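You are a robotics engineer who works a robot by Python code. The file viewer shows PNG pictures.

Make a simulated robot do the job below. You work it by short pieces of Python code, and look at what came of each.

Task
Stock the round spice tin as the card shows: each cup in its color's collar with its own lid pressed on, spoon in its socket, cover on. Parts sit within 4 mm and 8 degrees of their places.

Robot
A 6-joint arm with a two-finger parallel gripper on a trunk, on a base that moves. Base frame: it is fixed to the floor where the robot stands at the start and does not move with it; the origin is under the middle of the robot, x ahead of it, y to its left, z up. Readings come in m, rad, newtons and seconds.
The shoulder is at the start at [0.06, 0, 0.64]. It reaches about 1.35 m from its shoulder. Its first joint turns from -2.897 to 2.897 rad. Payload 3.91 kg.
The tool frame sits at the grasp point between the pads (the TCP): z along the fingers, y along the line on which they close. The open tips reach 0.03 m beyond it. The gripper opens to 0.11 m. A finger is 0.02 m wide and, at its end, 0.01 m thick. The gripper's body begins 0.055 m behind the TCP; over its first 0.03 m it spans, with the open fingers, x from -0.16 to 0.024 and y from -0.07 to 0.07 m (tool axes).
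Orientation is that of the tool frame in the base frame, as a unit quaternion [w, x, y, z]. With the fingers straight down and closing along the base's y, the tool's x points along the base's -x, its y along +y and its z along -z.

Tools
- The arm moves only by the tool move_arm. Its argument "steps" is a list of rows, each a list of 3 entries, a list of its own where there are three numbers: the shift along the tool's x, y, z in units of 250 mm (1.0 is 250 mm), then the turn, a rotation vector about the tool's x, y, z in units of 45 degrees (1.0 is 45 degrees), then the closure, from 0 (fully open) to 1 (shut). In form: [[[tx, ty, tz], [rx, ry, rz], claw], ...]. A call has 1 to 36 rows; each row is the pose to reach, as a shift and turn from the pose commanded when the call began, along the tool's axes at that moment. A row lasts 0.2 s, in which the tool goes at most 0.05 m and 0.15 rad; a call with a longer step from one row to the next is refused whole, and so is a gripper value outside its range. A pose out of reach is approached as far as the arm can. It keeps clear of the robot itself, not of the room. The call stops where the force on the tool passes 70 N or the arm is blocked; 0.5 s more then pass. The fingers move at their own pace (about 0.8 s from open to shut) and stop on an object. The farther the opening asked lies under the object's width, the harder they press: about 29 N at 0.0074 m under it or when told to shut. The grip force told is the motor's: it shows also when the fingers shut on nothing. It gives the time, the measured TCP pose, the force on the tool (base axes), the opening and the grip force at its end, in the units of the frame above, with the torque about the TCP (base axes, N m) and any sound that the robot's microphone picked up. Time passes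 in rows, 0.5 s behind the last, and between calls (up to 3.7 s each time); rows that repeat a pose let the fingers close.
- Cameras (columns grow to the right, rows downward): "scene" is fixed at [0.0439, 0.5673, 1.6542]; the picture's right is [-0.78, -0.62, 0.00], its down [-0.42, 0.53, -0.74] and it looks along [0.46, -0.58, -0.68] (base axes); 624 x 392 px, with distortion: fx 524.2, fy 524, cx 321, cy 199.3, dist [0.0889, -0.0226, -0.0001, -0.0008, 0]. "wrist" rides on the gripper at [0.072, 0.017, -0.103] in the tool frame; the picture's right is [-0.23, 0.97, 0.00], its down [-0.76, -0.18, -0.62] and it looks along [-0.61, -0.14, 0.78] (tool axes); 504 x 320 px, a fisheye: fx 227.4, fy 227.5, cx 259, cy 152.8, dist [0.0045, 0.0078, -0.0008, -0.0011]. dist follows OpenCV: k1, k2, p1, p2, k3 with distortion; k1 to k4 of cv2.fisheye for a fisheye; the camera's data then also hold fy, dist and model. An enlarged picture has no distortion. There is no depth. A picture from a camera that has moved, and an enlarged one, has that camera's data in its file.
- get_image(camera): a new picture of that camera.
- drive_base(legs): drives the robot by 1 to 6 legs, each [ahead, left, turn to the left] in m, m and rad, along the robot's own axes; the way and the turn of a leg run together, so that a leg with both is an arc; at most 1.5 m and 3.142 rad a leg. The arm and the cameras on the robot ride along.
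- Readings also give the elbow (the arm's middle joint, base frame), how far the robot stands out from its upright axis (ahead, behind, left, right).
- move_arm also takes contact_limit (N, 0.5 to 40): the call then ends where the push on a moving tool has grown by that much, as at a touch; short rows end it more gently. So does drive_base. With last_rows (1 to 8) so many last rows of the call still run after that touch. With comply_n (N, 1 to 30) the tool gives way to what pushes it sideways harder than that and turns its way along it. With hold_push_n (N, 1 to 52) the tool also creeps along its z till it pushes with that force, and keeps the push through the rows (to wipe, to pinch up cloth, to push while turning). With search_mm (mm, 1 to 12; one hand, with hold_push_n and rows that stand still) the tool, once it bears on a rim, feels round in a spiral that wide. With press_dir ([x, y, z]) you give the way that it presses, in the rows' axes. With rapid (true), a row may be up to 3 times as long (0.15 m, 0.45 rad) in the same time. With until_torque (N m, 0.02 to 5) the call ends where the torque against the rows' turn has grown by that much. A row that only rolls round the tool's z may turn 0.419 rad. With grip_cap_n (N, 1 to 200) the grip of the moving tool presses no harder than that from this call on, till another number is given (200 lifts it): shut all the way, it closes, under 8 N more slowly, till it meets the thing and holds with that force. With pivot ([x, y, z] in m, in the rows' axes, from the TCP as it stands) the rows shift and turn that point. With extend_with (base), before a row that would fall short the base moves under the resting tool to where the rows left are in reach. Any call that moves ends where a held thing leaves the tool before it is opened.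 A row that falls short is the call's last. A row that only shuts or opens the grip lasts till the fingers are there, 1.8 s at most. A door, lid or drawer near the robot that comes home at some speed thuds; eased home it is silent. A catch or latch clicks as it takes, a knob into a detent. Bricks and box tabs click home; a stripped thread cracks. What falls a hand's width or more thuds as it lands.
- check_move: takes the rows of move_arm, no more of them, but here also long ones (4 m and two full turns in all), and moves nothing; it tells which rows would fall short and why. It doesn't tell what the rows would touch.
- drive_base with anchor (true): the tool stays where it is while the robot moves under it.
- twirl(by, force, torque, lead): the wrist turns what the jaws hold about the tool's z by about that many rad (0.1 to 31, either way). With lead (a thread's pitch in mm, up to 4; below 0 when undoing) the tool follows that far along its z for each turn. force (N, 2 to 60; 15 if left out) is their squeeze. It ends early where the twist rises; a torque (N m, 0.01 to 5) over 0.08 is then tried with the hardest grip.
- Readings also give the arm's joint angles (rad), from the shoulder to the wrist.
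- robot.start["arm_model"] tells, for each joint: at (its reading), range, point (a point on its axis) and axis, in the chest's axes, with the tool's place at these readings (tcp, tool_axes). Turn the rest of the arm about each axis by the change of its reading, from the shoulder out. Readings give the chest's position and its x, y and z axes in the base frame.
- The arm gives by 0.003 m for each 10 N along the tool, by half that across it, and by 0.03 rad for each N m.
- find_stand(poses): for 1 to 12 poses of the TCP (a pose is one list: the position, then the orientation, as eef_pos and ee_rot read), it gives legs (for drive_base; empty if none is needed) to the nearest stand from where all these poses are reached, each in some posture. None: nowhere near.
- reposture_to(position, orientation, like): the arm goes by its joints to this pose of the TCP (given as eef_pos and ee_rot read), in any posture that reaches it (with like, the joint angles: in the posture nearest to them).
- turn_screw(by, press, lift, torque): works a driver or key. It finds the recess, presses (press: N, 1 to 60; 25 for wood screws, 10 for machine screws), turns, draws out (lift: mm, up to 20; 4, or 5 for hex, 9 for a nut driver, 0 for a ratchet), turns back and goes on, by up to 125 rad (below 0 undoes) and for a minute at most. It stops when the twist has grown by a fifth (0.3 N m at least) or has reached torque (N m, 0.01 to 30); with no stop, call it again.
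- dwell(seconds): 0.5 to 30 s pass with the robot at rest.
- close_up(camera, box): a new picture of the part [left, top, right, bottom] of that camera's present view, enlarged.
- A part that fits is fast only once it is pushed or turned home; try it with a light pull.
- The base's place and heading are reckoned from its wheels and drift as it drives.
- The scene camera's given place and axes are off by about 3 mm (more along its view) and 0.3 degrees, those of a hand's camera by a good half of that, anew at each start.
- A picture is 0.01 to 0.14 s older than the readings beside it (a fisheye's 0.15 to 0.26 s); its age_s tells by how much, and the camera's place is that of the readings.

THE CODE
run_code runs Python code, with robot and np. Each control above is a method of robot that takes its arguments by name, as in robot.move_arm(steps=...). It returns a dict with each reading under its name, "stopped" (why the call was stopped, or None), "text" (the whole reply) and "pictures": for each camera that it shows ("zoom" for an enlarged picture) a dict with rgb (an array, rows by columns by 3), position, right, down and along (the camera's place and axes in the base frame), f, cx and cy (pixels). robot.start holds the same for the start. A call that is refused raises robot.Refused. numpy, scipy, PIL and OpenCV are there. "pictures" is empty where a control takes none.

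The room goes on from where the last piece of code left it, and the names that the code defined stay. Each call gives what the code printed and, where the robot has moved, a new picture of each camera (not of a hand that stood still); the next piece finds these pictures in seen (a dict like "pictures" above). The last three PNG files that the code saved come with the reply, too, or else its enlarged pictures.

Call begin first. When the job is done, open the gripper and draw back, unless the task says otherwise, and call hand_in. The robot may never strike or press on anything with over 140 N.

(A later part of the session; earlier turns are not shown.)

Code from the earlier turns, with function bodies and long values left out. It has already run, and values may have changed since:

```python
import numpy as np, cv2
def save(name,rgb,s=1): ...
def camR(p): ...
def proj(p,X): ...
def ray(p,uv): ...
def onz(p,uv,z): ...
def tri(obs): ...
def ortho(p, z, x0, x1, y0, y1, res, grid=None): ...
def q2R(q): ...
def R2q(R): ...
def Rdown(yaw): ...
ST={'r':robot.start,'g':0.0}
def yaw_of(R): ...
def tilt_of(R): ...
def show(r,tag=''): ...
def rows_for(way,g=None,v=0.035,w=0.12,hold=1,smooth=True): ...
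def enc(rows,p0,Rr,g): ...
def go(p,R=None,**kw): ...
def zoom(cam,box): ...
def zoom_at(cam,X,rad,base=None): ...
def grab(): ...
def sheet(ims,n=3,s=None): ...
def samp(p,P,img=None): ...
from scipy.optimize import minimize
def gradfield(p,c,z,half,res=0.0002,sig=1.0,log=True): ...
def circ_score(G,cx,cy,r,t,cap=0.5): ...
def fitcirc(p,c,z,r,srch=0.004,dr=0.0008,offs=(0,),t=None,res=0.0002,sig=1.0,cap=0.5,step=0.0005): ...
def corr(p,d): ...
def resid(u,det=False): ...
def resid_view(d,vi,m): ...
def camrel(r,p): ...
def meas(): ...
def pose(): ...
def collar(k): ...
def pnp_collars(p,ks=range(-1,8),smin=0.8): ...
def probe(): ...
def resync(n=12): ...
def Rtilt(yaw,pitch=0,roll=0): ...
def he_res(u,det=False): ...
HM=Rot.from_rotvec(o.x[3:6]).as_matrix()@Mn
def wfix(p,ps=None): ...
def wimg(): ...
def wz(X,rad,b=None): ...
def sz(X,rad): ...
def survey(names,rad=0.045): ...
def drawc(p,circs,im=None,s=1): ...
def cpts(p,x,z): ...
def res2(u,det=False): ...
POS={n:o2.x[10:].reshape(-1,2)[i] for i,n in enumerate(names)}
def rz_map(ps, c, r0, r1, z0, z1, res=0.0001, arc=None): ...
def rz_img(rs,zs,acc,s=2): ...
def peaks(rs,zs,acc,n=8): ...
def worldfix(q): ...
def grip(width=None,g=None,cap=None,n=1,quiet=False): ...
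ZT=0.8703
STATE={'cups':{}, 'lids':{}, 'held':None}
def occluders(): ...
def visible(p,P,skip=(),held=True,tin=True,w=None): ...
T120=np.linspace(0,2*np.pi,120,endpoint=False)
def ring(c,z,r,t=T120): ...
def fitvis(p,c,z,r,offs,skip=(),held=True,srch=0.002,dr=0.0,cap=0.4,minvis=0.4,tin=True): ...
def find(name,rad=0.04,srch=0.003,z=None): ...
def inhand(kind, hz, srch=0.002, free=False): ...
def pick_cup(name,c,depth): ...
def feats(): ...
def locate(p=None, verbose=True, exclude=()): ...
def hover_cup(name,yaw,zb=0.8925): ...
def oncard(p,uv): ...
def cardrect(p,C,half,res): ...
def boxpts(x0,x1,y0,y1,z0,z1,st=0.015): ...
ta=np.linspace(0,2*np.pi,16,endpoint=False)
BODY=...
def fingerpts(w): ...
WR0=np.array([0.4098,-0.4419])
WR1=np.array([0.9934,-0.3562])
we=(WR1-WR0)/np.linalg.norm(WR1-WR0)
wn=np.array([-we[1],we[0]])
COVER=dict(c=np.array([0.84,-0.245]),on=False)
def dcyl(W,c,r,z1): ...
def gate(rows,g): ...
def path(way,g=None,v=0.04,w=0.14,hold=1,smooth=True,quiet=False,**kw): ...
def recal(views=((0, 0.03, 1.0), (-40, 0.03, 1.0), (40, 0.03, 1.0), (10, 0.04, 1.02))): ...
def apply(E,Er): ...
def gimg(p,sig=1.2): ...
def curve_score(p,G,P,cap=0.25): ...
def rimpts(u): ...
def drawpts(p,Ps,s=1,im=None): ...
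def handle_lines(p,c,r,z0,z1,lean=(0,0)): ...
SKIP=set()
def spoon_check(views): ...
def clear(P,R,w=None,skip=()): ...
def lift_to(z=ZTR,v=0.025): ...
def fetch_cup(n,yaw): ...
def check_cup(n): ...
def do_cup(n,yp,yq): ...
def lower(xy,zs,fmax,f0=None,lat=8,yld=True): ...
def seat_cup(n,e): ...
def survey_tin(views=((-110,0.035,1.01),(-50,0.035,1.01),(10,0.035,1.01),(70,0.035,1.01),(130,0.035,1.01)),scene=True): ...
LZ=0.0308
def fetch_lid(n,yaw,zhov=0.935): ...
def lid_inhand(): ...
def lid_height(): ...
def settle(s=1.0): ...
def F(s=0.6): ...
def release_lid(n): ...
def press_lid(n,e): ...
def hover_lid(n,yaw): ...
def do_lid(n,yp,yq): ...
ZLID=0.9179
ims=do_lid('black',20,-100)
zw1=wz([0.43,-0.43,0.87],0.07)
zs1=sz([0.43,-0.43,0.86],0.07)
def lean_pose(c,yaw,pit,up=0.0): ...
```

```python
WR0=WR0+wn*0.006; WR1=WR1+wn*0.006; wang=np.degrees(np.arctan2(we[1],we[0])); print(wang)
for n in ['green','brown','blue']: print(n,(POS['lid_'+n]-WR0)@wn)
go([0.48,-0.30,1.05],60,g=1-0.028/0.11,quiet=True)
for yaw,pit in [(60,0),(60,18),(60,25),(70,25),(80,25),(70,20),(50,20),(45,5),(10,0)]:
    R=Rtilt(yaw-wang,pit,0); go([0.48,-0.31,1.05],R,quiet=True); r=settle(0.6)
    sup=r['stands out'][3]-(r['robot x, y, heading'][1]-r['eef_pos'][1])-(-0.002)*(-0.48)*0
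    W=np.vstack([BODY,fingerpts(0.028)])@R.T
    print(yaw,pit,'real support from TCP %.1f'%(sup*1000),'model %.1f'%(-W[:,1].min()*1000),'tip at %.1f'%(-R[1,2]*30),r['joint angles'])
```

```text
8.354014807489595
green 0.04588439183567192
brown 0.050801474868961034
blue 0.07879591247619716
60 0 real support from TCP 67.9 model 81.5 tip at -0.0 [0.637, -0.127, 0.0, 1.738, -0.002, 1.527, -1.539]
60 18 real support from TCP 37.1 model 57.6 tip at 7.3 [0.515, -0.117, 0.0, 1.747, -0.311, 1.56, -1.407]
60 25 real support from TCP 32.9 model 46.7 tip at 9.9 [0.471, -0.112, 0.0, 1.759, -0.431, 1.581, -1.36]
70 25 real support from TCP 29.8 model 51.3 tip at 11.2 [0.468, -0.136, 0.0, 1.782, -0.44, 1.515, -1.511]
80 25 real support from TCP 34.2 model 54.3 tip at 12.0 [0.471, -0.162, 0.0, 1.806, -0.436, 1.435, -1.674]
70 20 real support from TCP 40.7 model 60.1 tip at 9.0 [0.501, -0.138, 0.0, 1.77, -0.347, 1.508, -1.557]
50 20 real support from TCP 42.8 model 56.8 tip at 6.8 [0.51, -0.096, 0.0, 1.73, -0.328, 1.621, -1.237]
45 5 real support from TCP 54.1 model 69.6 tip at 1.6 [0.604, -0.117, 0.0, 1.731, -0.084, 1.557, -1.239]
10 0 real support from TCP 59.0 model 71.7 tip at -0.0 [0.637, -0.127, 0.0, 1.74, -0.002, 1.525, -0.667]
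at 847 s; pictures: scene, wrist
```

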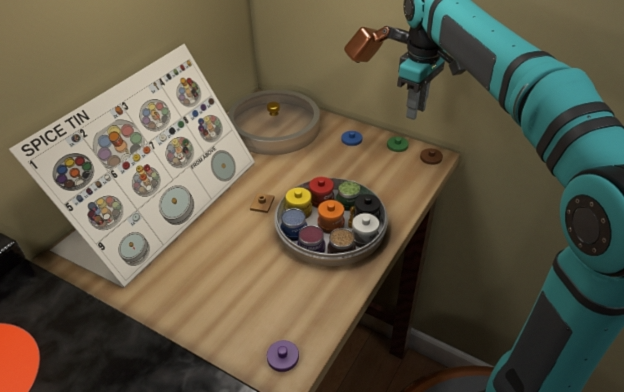

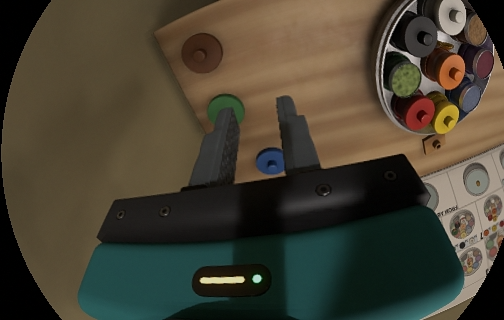

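```python
cube=np.array([[a,b,c_] for a in(-1,0,1) for b in(-1,0,1) for c_ in(-1,0,1)])*0.0128
CAMB=np.array([0.072,0.017,-0.103])-0.0125*HM[2]+cube@HM
BODY=np.vstack([boxpts(-0.025,0.025,-0.060,0.060,-0.11,-0.055),boxpts(-0.163,-0.085,-0.045,0.045,-0.17,-0.055),CAMB]+[np.c_[r_*np.cos(ta),r_*np.sin(ta),np.full(16,z_)] for r_,z_ in[(0.045,-0.13),(0.05,-0.17),(0.06,-0.21),(0.06,-0.26)]])
for yaw,pit,real in [(60,0,67.9),(60,18,37.1),(60,25,32.9),(70,25,29.8),(80,25,34.2),(70,20,40.7),(50,20,42.8),(45,5,54.1),(10,0,59)]:
    W=np.vstack([BODY,fingerpts(0.028)])@Rtilt(yaw-wang,pit,0).T; print(yaw,pit,real,'%.1f'%(-W[:,1].min()*1000))
for pit in (18,20,22):
    P,R=lean_pose(POS['lid_green'],60,pit); print(pit,{k:round(float(v),3) for k,v in clear(P,R,0.028,{'lid_green'}).items() if v<0.06})
P,R=lean_pose(POS['lid_green'],60,21)
go([0.52,-0.31,1.02],R,quiet=True); go(P+[0,0.02,0.06],R,v=0.025,quiet=True); go(P+[0,0,0.03],R,v=0.01); settle()
def find_lean(name):
    p=wz([*POS[name],0.88],0.04); v=visible(p,ring(POS[name],0.88,0.0256),tin=False)
    x,s=fitcirc(p,POS[name],0.880,0.0256,srch=0.003,dr=0,t=T120[v],cap=0.3); print(name,x[:2],(x[:2]-POS[name])*1000,s,v.mean()); return x[:2],drawc(p,[(x[0],x[1],0.88,0.0256)])
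c,i1=find_lean('lid_green'); save('a.png',sheet([i1,sz(P+[0,0,0.05],0.12)['rgb']],2),1.5)
```

```text
60 0 67.9 72.0
60 18 37.1 42.5
60 25 32.9 36.8
70 25 29.8 32.1
80 25 34.2 36.7
70 20 40.7 43.2
50 20 42.8 47.9
45 5 54.1 60.1
10 0 59 60.7
18 {'wallR': 0.01, 'table': 0.044, 'tin_body': 0.047, 'cover': 0.047, 'lid_blue': 0.048, 'lid_brown': 0.038}
20 {'wallR': 0.012, 'table': 0.038, 'tin_body': 0.045, 'cover': 0.046, 'lid_blue': 0.045, 'lid_brown': 0.038}
22 {'wallR': 0.014, 'table': 0.032, 'tin_body': 0.043, 'cover': 0.044, 'lid_blue': 0.043, 'lid_brown': 0.038}
 t852.9 p [ 0.5488 -0.3619  0.9437] yaw59.94 tilt [-10.46 -17.73] F [0.5, 0.4, -0.5] T [0.0, 0.0, -0.01] w 0.0278 gf 0.1  
   meas-cmd mm [-0.1 -0.2  0.9] mrad [ 0.6  2.8 -2.1]
lid_green [ 0.5446 -0.3691] [0.2793 0.6361] 0.9496201892076191 0.55
at 854 s; pictures: scene, wrist, a.png
```

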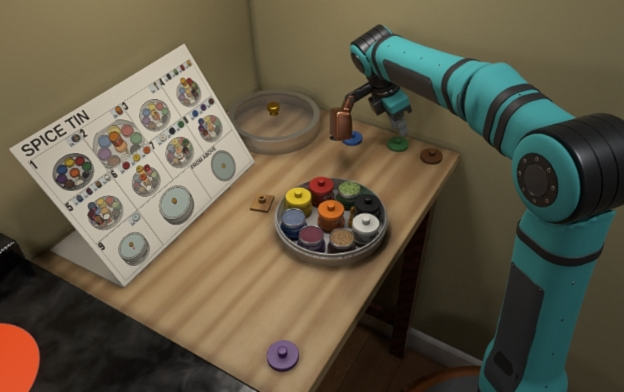

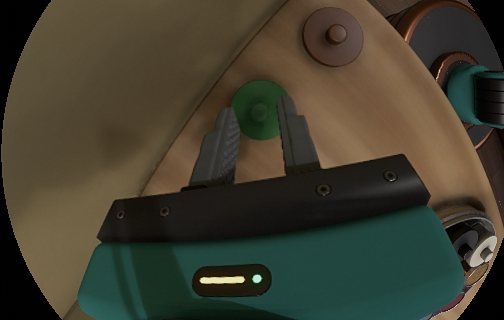

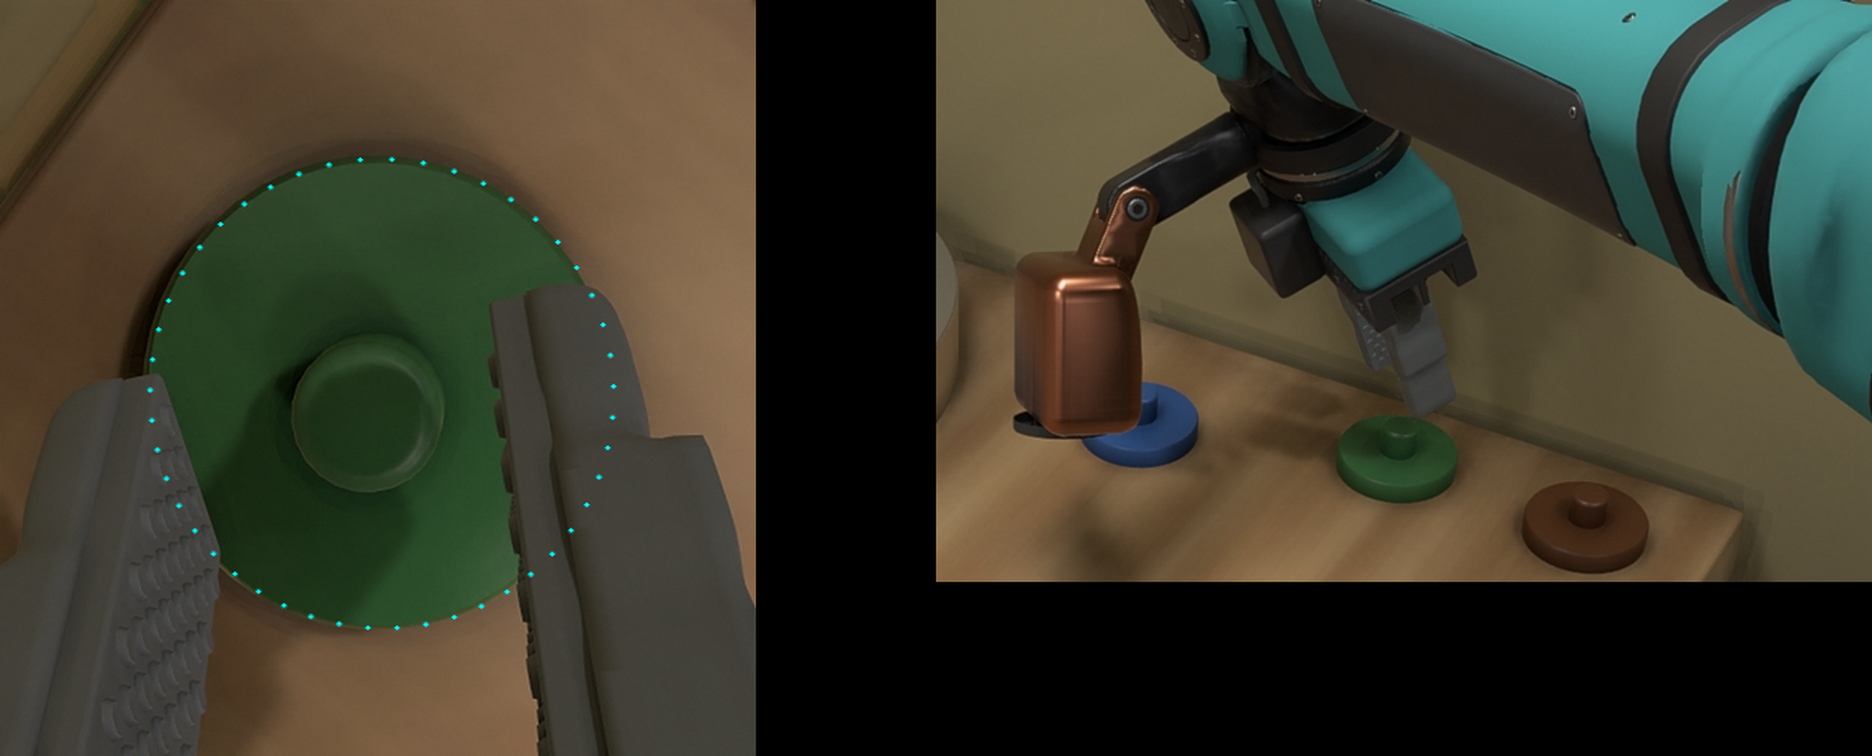

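```python
def shift_lid(n,c,yaw,pit,c2,yaw2):
    name='lid_'+n; P,R=lean_pose(c,yaw,pit); P2,R2=lean_pose(c2,yaw2,pit)
    d=clear(P2,R2,0.028,{name}); print({k:round(float(v),3) for k,v in d.items() if v<0.04}); assert min(d.values())>0.012
    SKIP.clear(); SKIP.add(name); f0=F()
    go(P+[0,0,0.003],R,v=0.008,quiet=True); go(P,R,v=0.004,quiet=True); f=F()-f0; print('force',f); assert np.linalg.norm(f)<4
    grip(g=1.0,cap=22,n=3); settle(0.5); assert 0.011<ST['r']['grip_width']<0.018
    go(P+[0,0,0.008],v=0.004,quiet=True); go(P2+[0,0,0.008],R2,v=0.012,w=0.06,quiet=True); settle()
    i1=sz([*c2,0.89],0.045)['rgb']
    lower(P2[:2],P2[2]+np.array([0.002,0.0008,-0.0002,-0.001]),1.5,yld=False)
    grip(0.028,n=3,quiet=True); settle(0.5); POS[name]=np.array(c2)
    go(P2+[0,0,0.03],v=0.008,quiet=True); SKIP.clear(); settle()
    cc,i2=find_lean(name); POS[name]=cc
    go(P2+np.r_[wn*0.01,0.09],v=0.02,quiet=True)
    return [i1,i2]
ims=shift_lid('green',c,60,21,c+wn*0.045+we*0.0,45); save('a.png',sheet(ims,2),1.5)
```

```text
{'table': 0.035, 'cover': 0.02}
force [ 0.15 -0.06  0.04]
grip t858.4 p [ 0.5487 -0.3605  0.9123] yaw59.91 tilt [-10.3  -17.77] F [0.3, 0.2, 0.3] T [-0.02, 0.0, 0.03] w 0.014 gf 22.2  
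   z 0.9148 [-0.  -0.2  0.2] [0.5454, -0.3177, 0.9159]
   z 0.9136 [-0.3  0.3  0. ] [0.5439, -0.3179, 0.9146]
   z 0.9126 [0.2 0.  0.4] [0.5448, -0.3179, 0.914]
   z 0.9118 [-0.1 -0.2  1.4] [0.5449, -0.3177, 0.9137]
lid_green [ 0.5376 -0.3255] [-0.3792 -0.9447] 0.9384966018199785 0.55
at 876 s; pictures: scene, wrist, a.png
```

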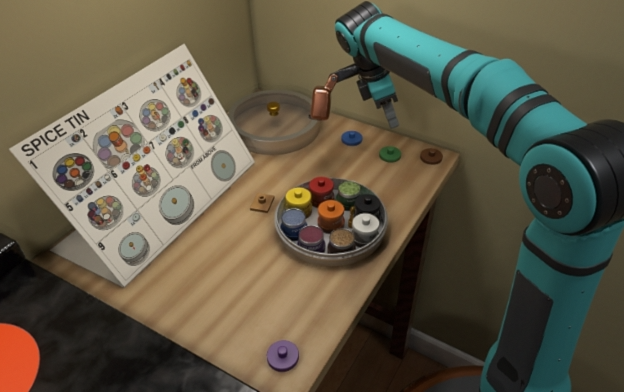

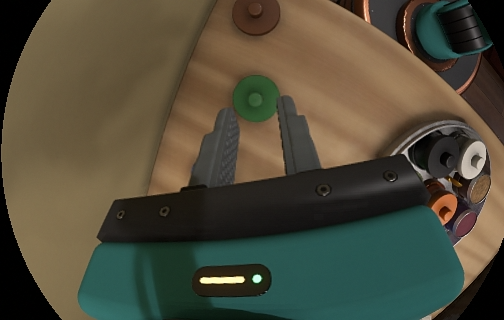

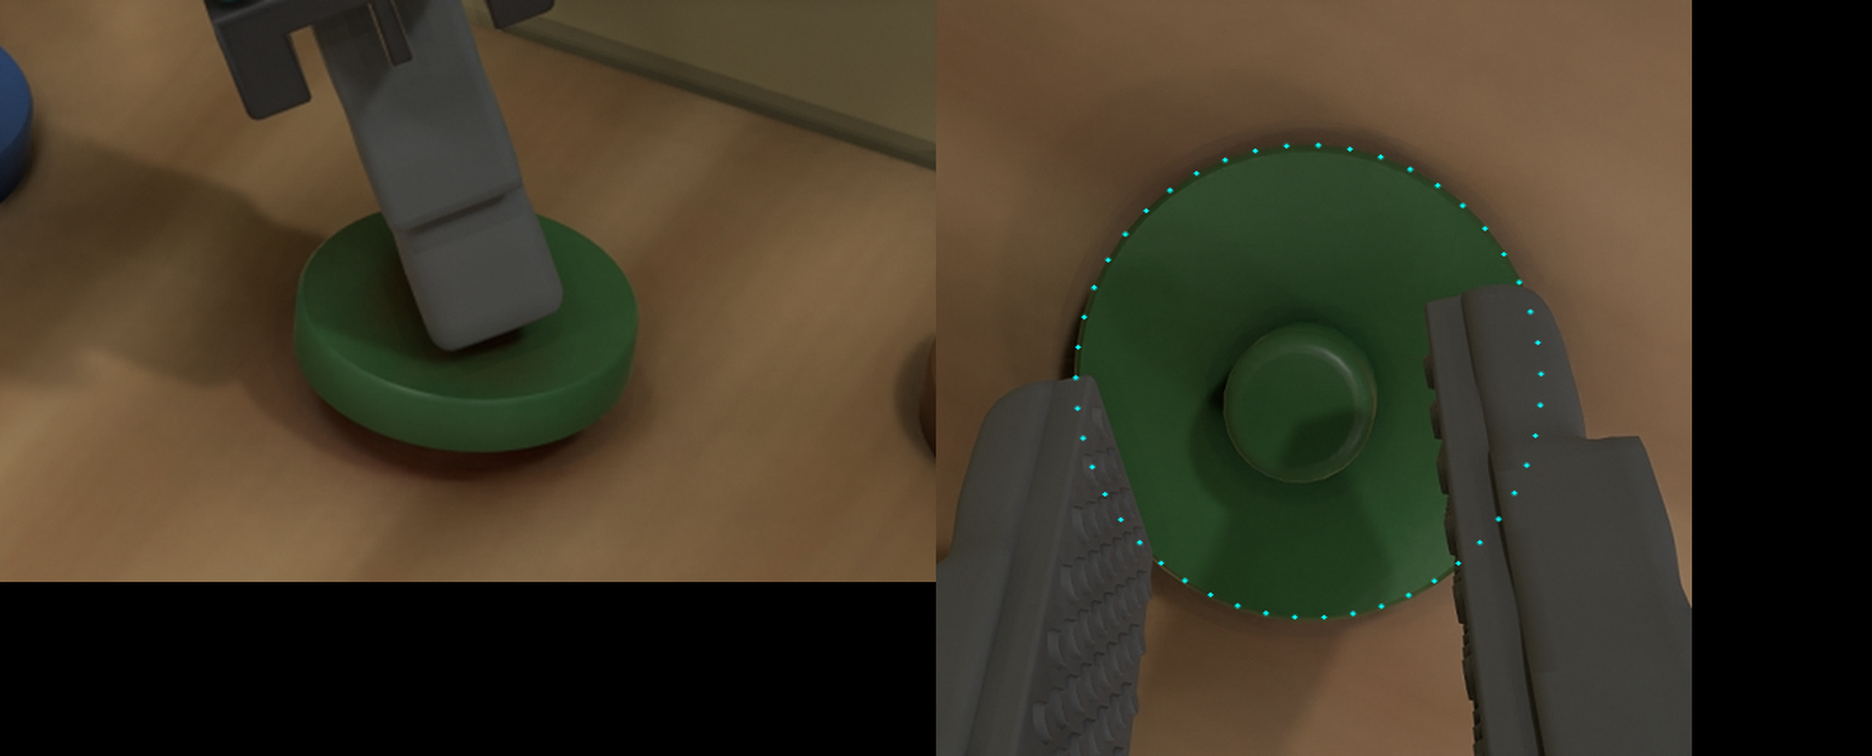

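```python
go([0.535,-0.30,1.01],20,quiet=True)
ims=do_lid('green',20,-60); save('a.png',sheet(ims,3))
CV=[]
for p_,yaw in [([0.74,-0.22,1.08],0),([0.72,-0.20,1.06],-20)]:
    go([0.62,-0.2,1.08],0,quiet=True); go(p_,yaw,g=0.0,quiet=True); settle()
    CV.append((wz([0.84,-0.245,0.92],0.125),wz([0.84,-0.245,0.94],0.035)))
go([0.55,-0.28,1.08],20,quiet=True); settle()
CV.append((sz([0.84,-0.245,0.91],0.125),sz([0.84,-0.245,0.94],0.035)))
save('b.png',sheet([v[0]['rgb'] for v in CV]+[v[1]['rgb'] for v in CV],3))
```

```text
lid_green at [ 537.5144 -325.3842] d [-0.13  0.11] score 0.79 vis 0.71
force [-0.1  0.1 -0.1]
width 0.0142 gf 21.4
in hand [ 3.87  1.18 30.8 ] r 24.56 score 0.85 vis 0.52
Traceback (most recent call last):
  File "code60", line 3, in <module>
    ims=do_lid('green',20,-60); save('a.png',sheet(ims,3))
  File "code53", line 29, in do_lid
    assert abs(h[0])<0.002 and abs(h[1])<0.0005,h
           ^^^^^^^^^^^^^^^^^^^^^^^^^^^^^^^^^^^^
AssertionError: [0.0039 0.0012 0.0308]
at 889 s; pictures: scene, wrist, 1519_zoom.png, 1520_zoom.png, 1522_zoom.png
```

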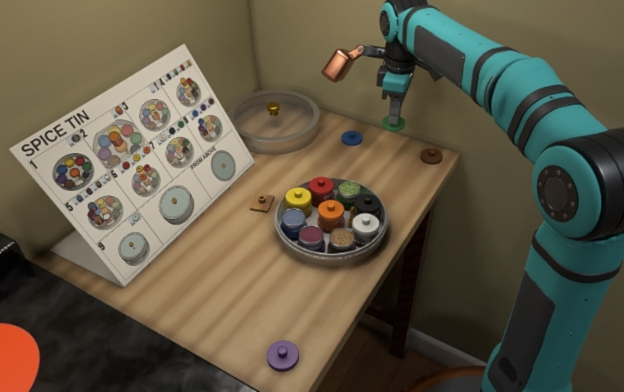

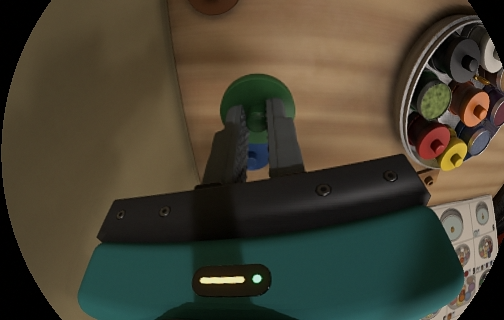

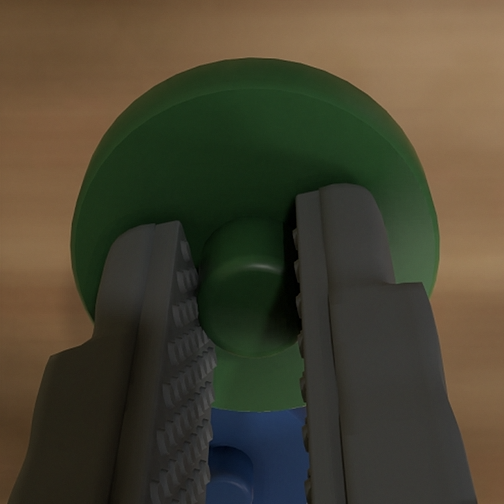

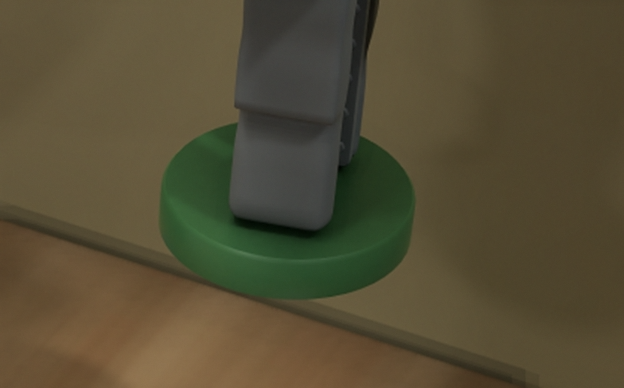

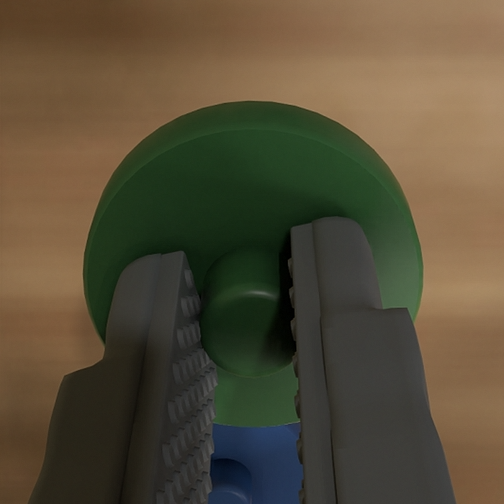

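```python
def lid_inhand():
    P,R=pose(); p=wz(P+R@np.array([0,0,LZ]),0.034); G=gimg(p,1.5)
    H=STATE['held']; STATE['held']=None
    circ=lambda h,dz,r,t: P+np.c_[h[0]+r*np.cos(t),h[1]+r*np.sin(t),np.full(len(t),LZ+dz)]@R.T
    tn=np.radians(np.linspace(-45,70,50)); tf=np.radians(np.linspace(176,196,12))
    STATE['held']=H
    f=lambda h: -(curve_score(p,G,circ(h,0,0.0256,tn),0.15)+curve_score(p,G,circ(h,0.0097,0.0262,tn),0.4)+0.4*curve_score(p,G,circ(h,0,0.0256,tf),0.4))
    cand=sorted((f(np.array([x,y])),x,y) for x in np.arange(-0.003,0.00301,0.0002) for y in(-0.0002,0,0.0002))
    oo=minimize(lambda u:f(u*1e-3),np.array(cand[0][1:])*1e3,method='Nelder-Mead',options=dict(initial_simplex=np.array(cand[0][1:])*1e3+np.r_[np.zeros((1,2)),np.eye(2)*0.1]))
    h=np.r_[oo.x*1e-3,LZ]; print('in hand',np.round(h*1000,2),'score',round(-oo.fun,2))
    STATE['held']=[(h[0],h[1],LZ-0.0005,LZ+0.0105,0.0268)]; STATE['h']=h
    ct=P+R@h; cb=P+R@(h+[0,0,0.0097]); cs=[(*ct,0.0256),(*cb,0.0262,(255,0,255))]
    return [drawc(p,cs),drawc(sz(ct,0.04),cs)]
ims=lid_inhand(); h=STATE['h']; save('a.png',sheet(ims,3))
assert abs(h[0])<0.002 and abs(h[1])<0.0005
e,_=hover_lid('green',-60); press_lid('green',e); ims=[ims[0]]+release_lid('green'); save('a.png',sheet(ims,3))
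CV=[]
for p_,yaw in [([0.74,-0.22,1.08],0),([0.72,-0.20,1.06],-20)]:
    go([0.62,-0.2,1.08],0,quiet=True); go(p_,yaw,g=0.0,quiet=True); settle()
    CV.append((wz([0.84,-0.245,0.92],0.125),wz([0.84,-0.245,0.94],0.035)))
go([0.55,-0.28,1.08],20,quiet=True); settle()
CV.append((sz([0.84,-0.245,0.91],0.125),sz([0.84,-0.245,0.94],0.035)))
save('b.png',sheet([v[0]['rgb'] for v in CV]+[v[1]['rgb'] for v in CV],3))
```

```text
in hand [-0.82  0.1  30.8 ] score 1.94
    orange [-0.47 -0.27] s1.00 v0.67;    yellow [ 0.01 -0.29] s1.00 v1.00;    black [-0.24 -0.84] s0.88 v1.00;    red [ 0.23 -0.28] s0.99 v1.00;
    tool offset mm [ 0.03  0.43 -0.39] mrad [-0.1 -0.  -3. ] n 4
lid off by [0.03 0.43]
low: lid off by [ 0.09 -0.42] tilt [-0.07  0.06]
   cmd 0.9145 [ 0.1 -0.1  0.5] meas 0.9139
   cmd 0.9120 [-0.4 -1.3  0.8] meas 0.9129
   cmd 0.9095 [-0.8 -1.4  0.8] meas 0.9110
   cmd 0.9070 [ 0.4 -1.4  4.1] meas 0.9093
   cmd 0.9045 [-0.6 -1.5 10.6] meas 0.9091
   TEXT: ['heard: snap']
   cmd 0.9025 [-2.4 -2.2 16.4] meas 0.9091
green lid off cup axis [-0.04  0.07] r 25.43 s 0.88 tool offset [-0.17  0.37 -0.17]
at 926 s; pictures: scene, wrist, a.png, b.png
```

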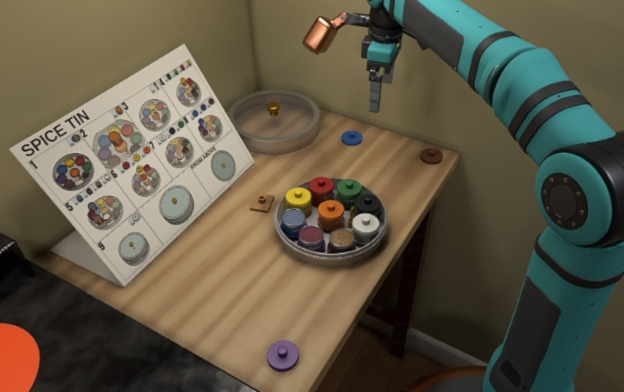

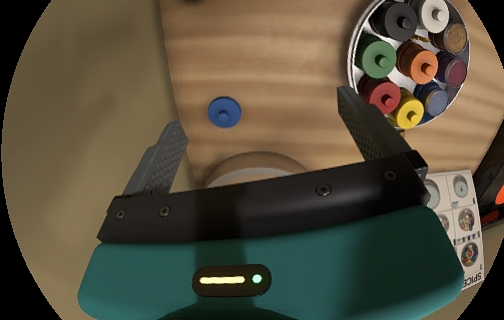

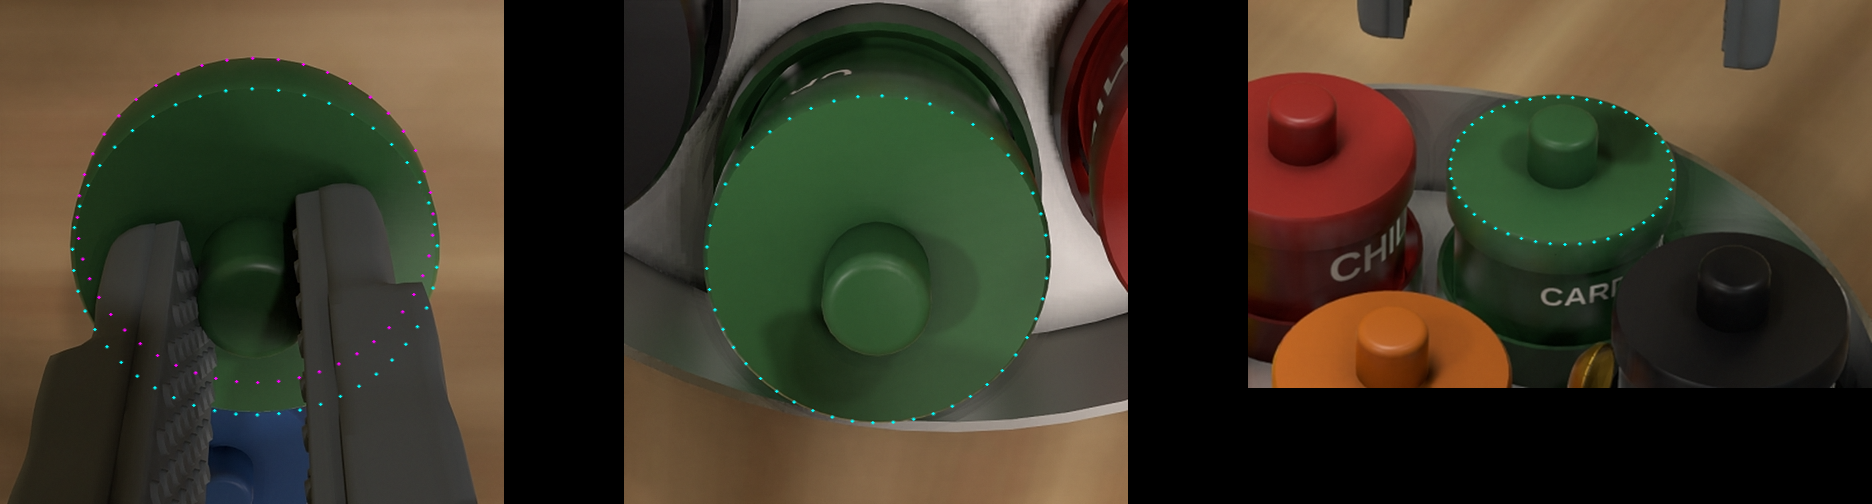

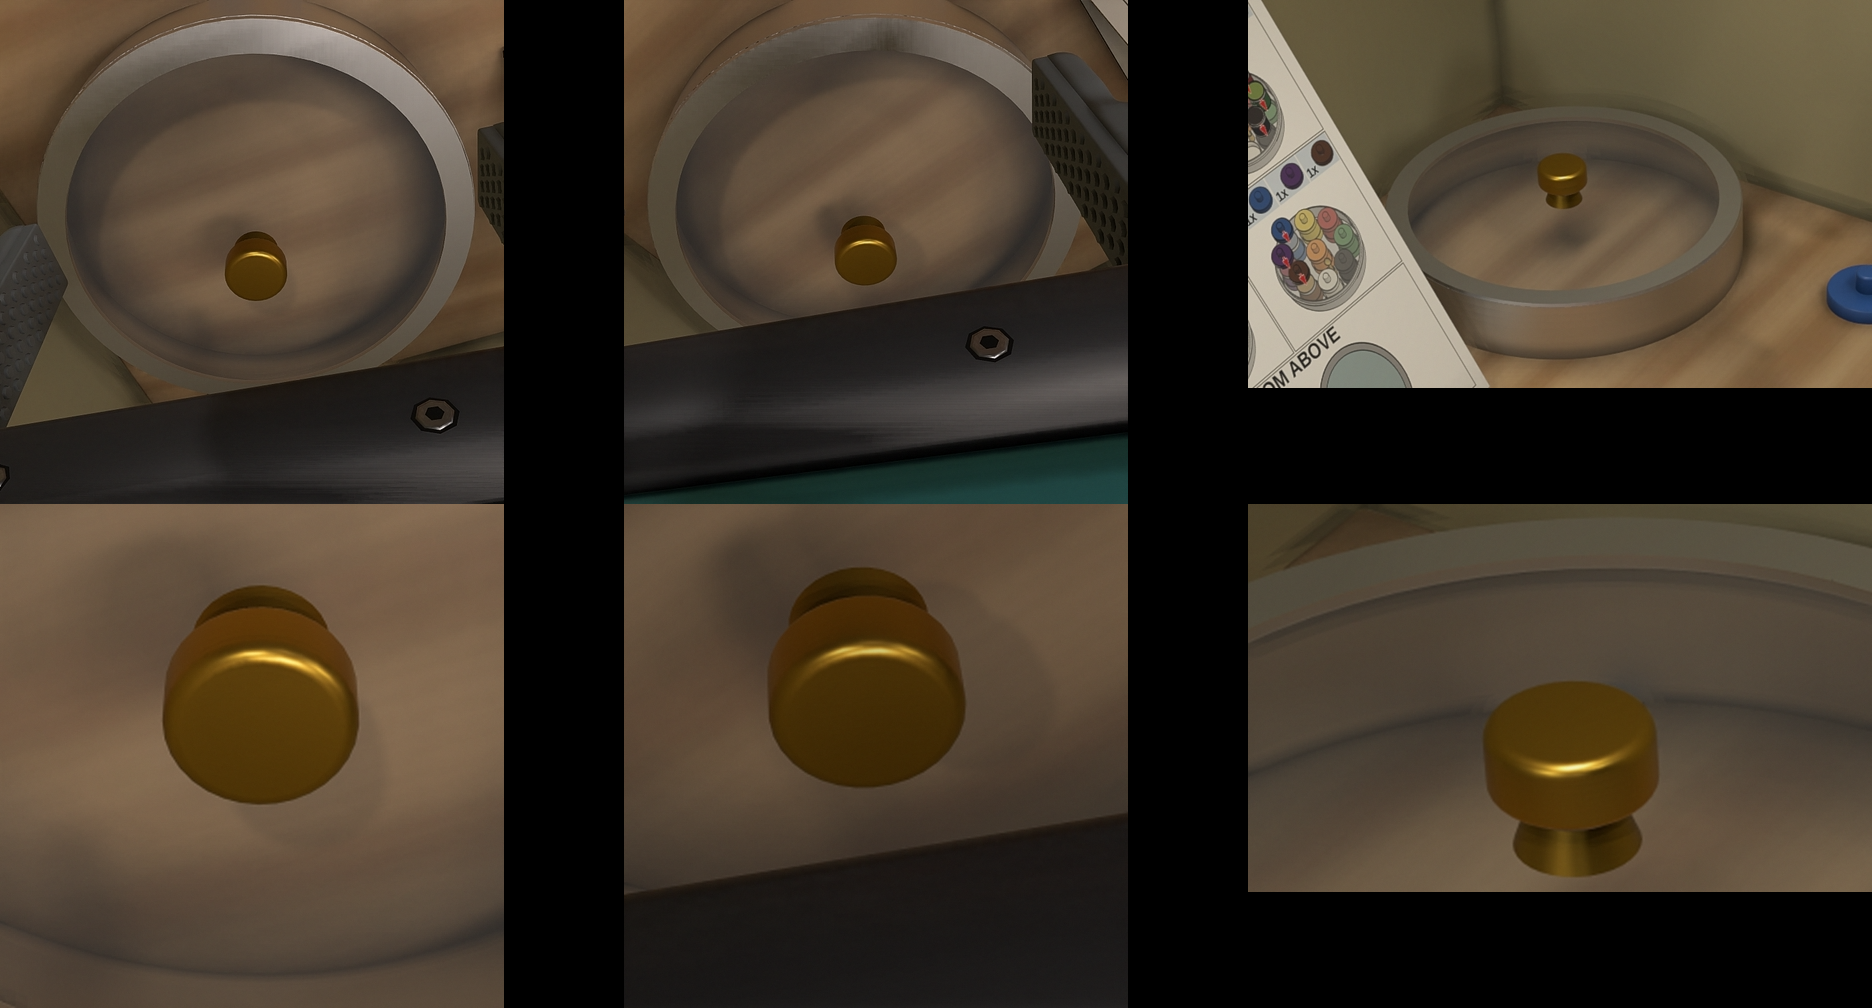

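```python
Xk,res=tri([(CV[0][1],(260,222)),(CV[1][1],(243,210)),(CV[2][1],(323,222))]); print('knob top',Xk,res)
Gs=[gimg(v[0],1.2) for v in CV]
def covscore(u,Gs):
    s=0
    for v,G in zip(CV,Gs):
        p=v[0]
        for r_ in u[3:5]:
            Pp=ring(u[:2],u[2],r_); uv=proj(p,Pp)
            s+=curve_score(p,G,Pp,0.3)
    return -s
best=None
for z0 in np.arange(0.905,0.925,0.002):
    for r0 in (0.114,0.116,0.118):
        for r1 in (0.099,0.101,0.103):
            u=np.r_[Xk[:2],z0,r0,r1]; s=covscore(u,Gs)
            if best is None or s<best[0]: best=(s,u)
u=best[1]; oo=minimize(lambda w:covscore(u+w*1e-3,Gs),np.zeros(5),method='Nelder-Mead',options=dict(initial_simplex=np.r_[np.zeros((1,5)),np.eye(5)*0.7])); u=u+oo.x*1e-3; print(u,oo.fun)
COV=u.copy()
m=rz_map([v[1] for v in CV],u[:2],0.005,0.02,0.905,0.95,0.0002,arc=(-85,85)); print(peaks(*m))
m=rz_map([CV[2][0]],u[:2],0.11,0.122,0.86,0.92,0.0002,arc=(-20,70)); print(peaks(*m))
cs=[(*u[:3],u[3]),(*u[:3],u[4]),(*u[:2],ZT,u[3],(255,0,255)),(*u[:2],Xk[2],0.013)]
save('a.png',sheet([drawc(v[0],cs) for v in CV]+[drawc(v[1],[(*u[:2],Xk[2],0.013),(*u[:2],Xk[2]-0.013,0.0145),(*u[:3],0.011)]) for v in CV],3))
```

```text
knob top [ 0.8359 -0.243   0.9367] [0.0005 0.0005 0.0001]
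[ 0.8363 -0.2431  0.9121  0.1145  0.1007] -4.335211769360223
[(11.8, 912.0, 0.91), (15.4, 924.4, 0.84), (15.6, 937.4, 0.72), (14.2, 935.4, 0.68), (10.0, 932.2, 0.65), (12.2, 936.0, 0.63), (5.0, 922.2, 0.6), (6.0, 923.6, 0.59)]
[(115.4, 869.8, 1.0), (114.2, 912.0, 0.88), (111.4, 907.0, 0.75), (116.2, 910.6, 0.74), (121.8, 880.4, 0.68), (112.4, 874.2, 0.63), (116.0, 876.8, 0.62), (115.8, 878.6, 0.62)]
at 926 s; pictures: a.png
```

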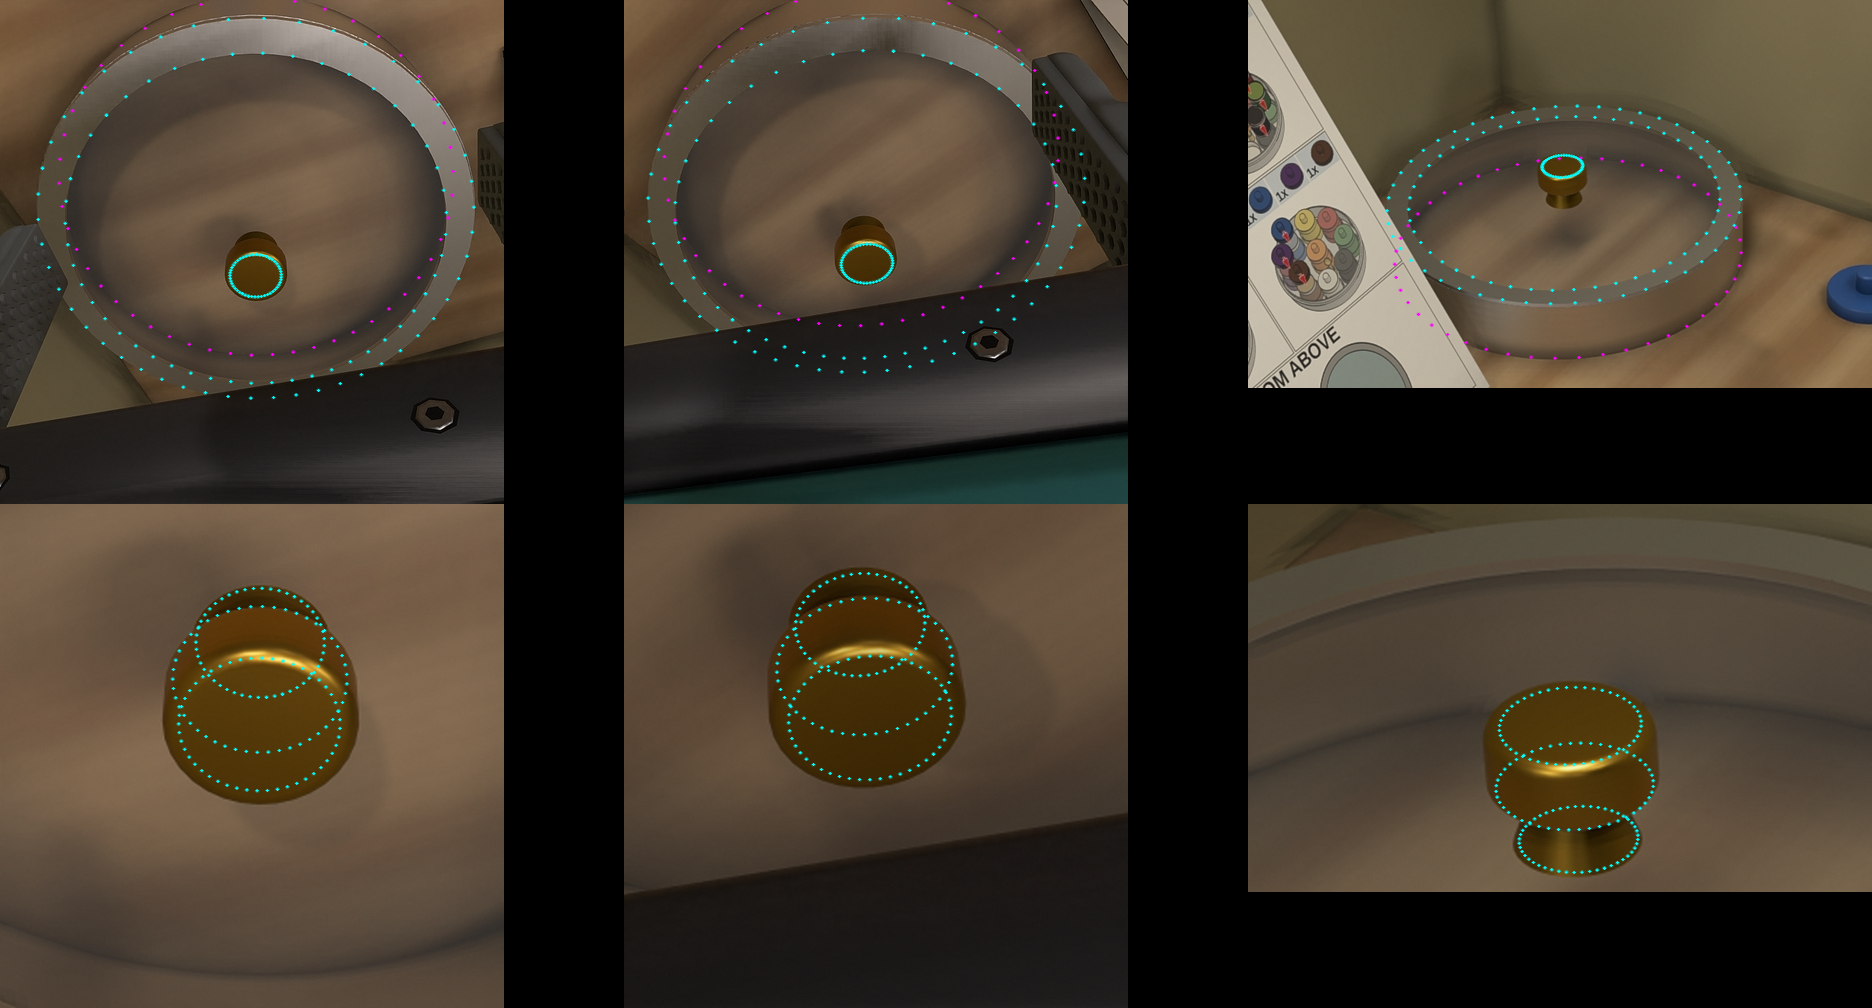

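```python
COVER['c']=COV[:2].copy()
print({k:round(float(v),3) for k,v in clear(np.r_[POS['lid_blue'],0.9108],Rdown(12),0.03,{'lid_blue'}).items() if v<0.05})
go([0.60,-0.28,1.03],12,g=1-0.03/0.11,quiet=True)
ims=do_lid('blue',12,30); ims+=do_lid('purple',30,70); save('a.png',sheet(ims,3))
```

```text
{'wallR': 0.017, 'cover': 0.041, 'coverknob': 0.024}
lid_blue at [ 648.2511 -321.8339] d [-0.3 -0.7] score 0.82 vis 0.71
force [ 0.6 -0.2  0. ]
width 0.0144 gf 22.9
in hand [-0.11  0.05 30.8 ] score 1.98
    orange [-0.34  0.33] s1.00 v1.00;    yellow [-0.48  0.69] s0.99 v0.82;    purple [-0.59  0.41] s0.98 v1.00;    green [0.28 0.36] s0.93 v1.00;    red [-0.07  0.97] s0.98 v1.00;
    tool offset mm [ 0.48 -0.65  0.07] mrad [ 0.1 -1.8 -5.3] n 5
lid off by [ 0.55 -0.65]
low: lid off by [-0.08 -0.02] tilt [0.1  0.02]
   cmd 0.9145 [-0.2 -0.5  0.2] meas 0.9152
   cmd 0.9120 [-0.5  0.5 -0.1] meas 0.9134
   cmd 0.9095 [ 0.3 -0.  -0.1] meas 0.9108
   cmd 0.9070 [-0.3  1.2  5.5] meas 0.9088
   cmd 0.9045 [ 0.5  0.2 10.8] meas 0.9087
   TEXT: ['heard: snap']
   cmd 0.9025 [-3.1 -0.1 16.4] meas 0.9086
blue lid off cup axis [0.63 0.34] r 25.68 s 0.89 tool offset [ 0.46 -0.27  0.08]
lid_purple at [384.2897 241.7374] d [-1.71  0.5 ] score 0.83 vis 0.71
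force [ 0.4  0.3 -0.3]
width 0.0145 gf 23.1
in hand [-0.39  0.16 30.8 ] score 2.08
    orange [-1.53  1.1 ] s1.00 v1.00;    yellow [-1.81  1.25] s0.97 v1.00;    blue [-1.54  1.13] s0.99 v0.75;    brown [-1.38  0.68] s0.97 v1.00;    red [-1.6   1.93] s0.92 v1.00;
    tool offset mm [ 1.55 -0.84  0.28] mrad [-3.8  0.3 -3.7] n 5
lid off by [ 1.54 -0.99]
low: lid off by [-0.15 -0.16] tilt [-0.01 -0.18]
   cmd 0.9145 [-0.2 -0.2  0.3] meas 0.9149
   cmd 0.9120 [0.2 0.2 0.2] meas 0.9125
   cmd 0.9095 [-0.3  0.4  0.4] meas 0.9103
   cmd 0.9070 [0.  0.7 0.6] meas 0.9080
   cmd 0.9045 [0.6 0.1 6.8] meas 0.9077
   TEXT: ['heard: snap']
   cmd 0.9025 [ 1.1 -0.6 13. ] meas 0.9076
   cmd 0.9010 [ 0.4 -1.  15.8] meas 0.9076
purple lid off cup axis [ 0.11 -0.13] r 25.55 s 0.90 tool offset [ 0.23 -1.11 -0.29]
at 1000 s; pictures: scene, wrist, a.png
```

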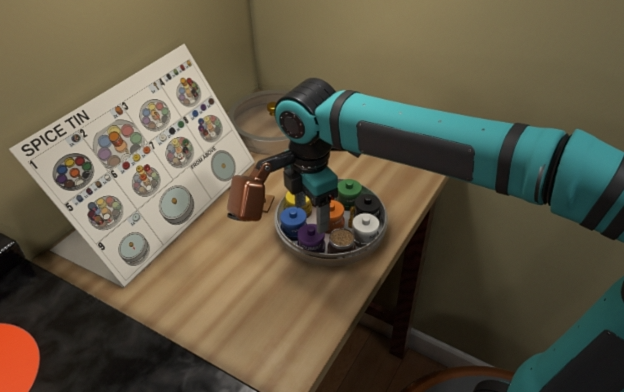

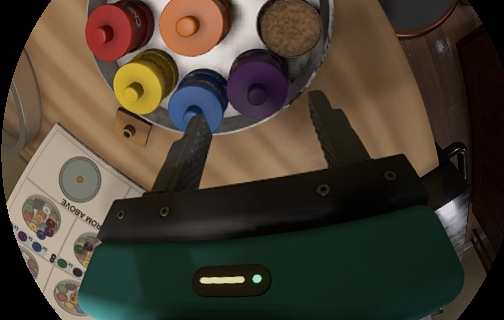

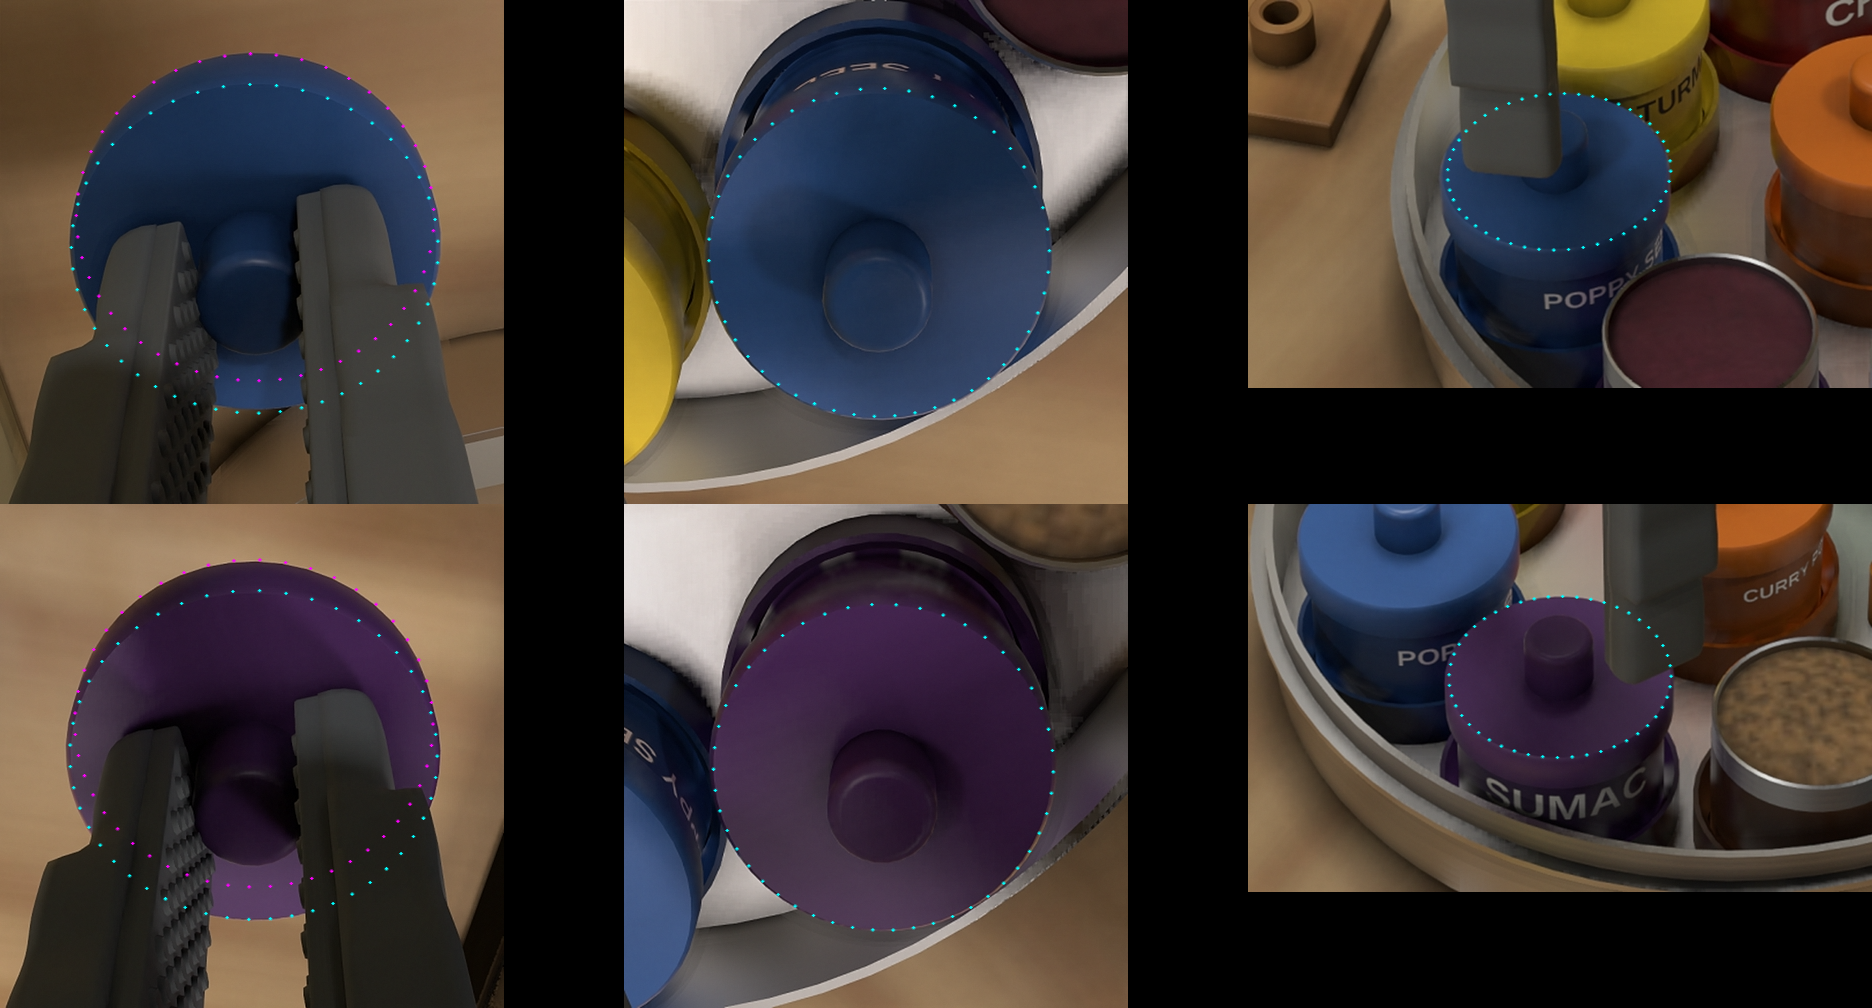

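```python
P,R=lean_pose(POS['lid_brown'],57,19); d=clear(P,R,0.028,{'lid_brown'}); print({k:round(float(v),3) for k,v in d.items() if v<0.06}); assert min(d.values())>0.012
go([0.47,-0.28,1.03],R,g=1-0.028/0.11,quiet=True); go(P+[0,0.015,0.06],R,v=0.025,quiet=True); go(P+[0,0,0.03],R,v=0.01,quiet=True); settle()
c,i1=find_lean('lid_brown'); assert np.linalg.norm(c-POS['lid_brown'])<0.0025
ims=[i1]+shift_lid('brown',c,57,19,np.array([0.52,-0.328]),45); save('a.png',sheet(ims,3))
```

```text
{'wallR': 0.013, 'table': 0.041, 'tin_body': 0.029}
lid_brown [ 0.4558 -0.3774] [0.2006 0.3688] 0.9176118584517519 0.5666666666666667
{'cover': 0.036}
force [ 0.51 -0.35 -0.02]
grip t1012.7 p [ 0.4617 -0.3705  0.9141] yaw57.20 tilt [-10.17 -15.59] F [0.5, 0.1, 1.8] T [-0.03, -0.06, -0.03] w 0.0141 gf 21.8  
   z 0.9148 [ 0.2 -0.1  0.1] [0.5269, -0.3216, 0.9162]
   z 0.9136 [0.  0.2 0.1] [0.526, -0.3213, 0.9146]
   z 0.9126 [0.2 0.1 0.1] [0.526, -0.3213, 0.9146]
   z 0.9118 [-1.  -0.6  2.8] [0.5273, -0.3215, 0.9133]
lid_brown [ 0.5195 -0.3294] [-0.5448 -1.4068] 0.9319265488725644 0.5666666666666667
at 1031 s; pictures: scene, wrist, a.png
```

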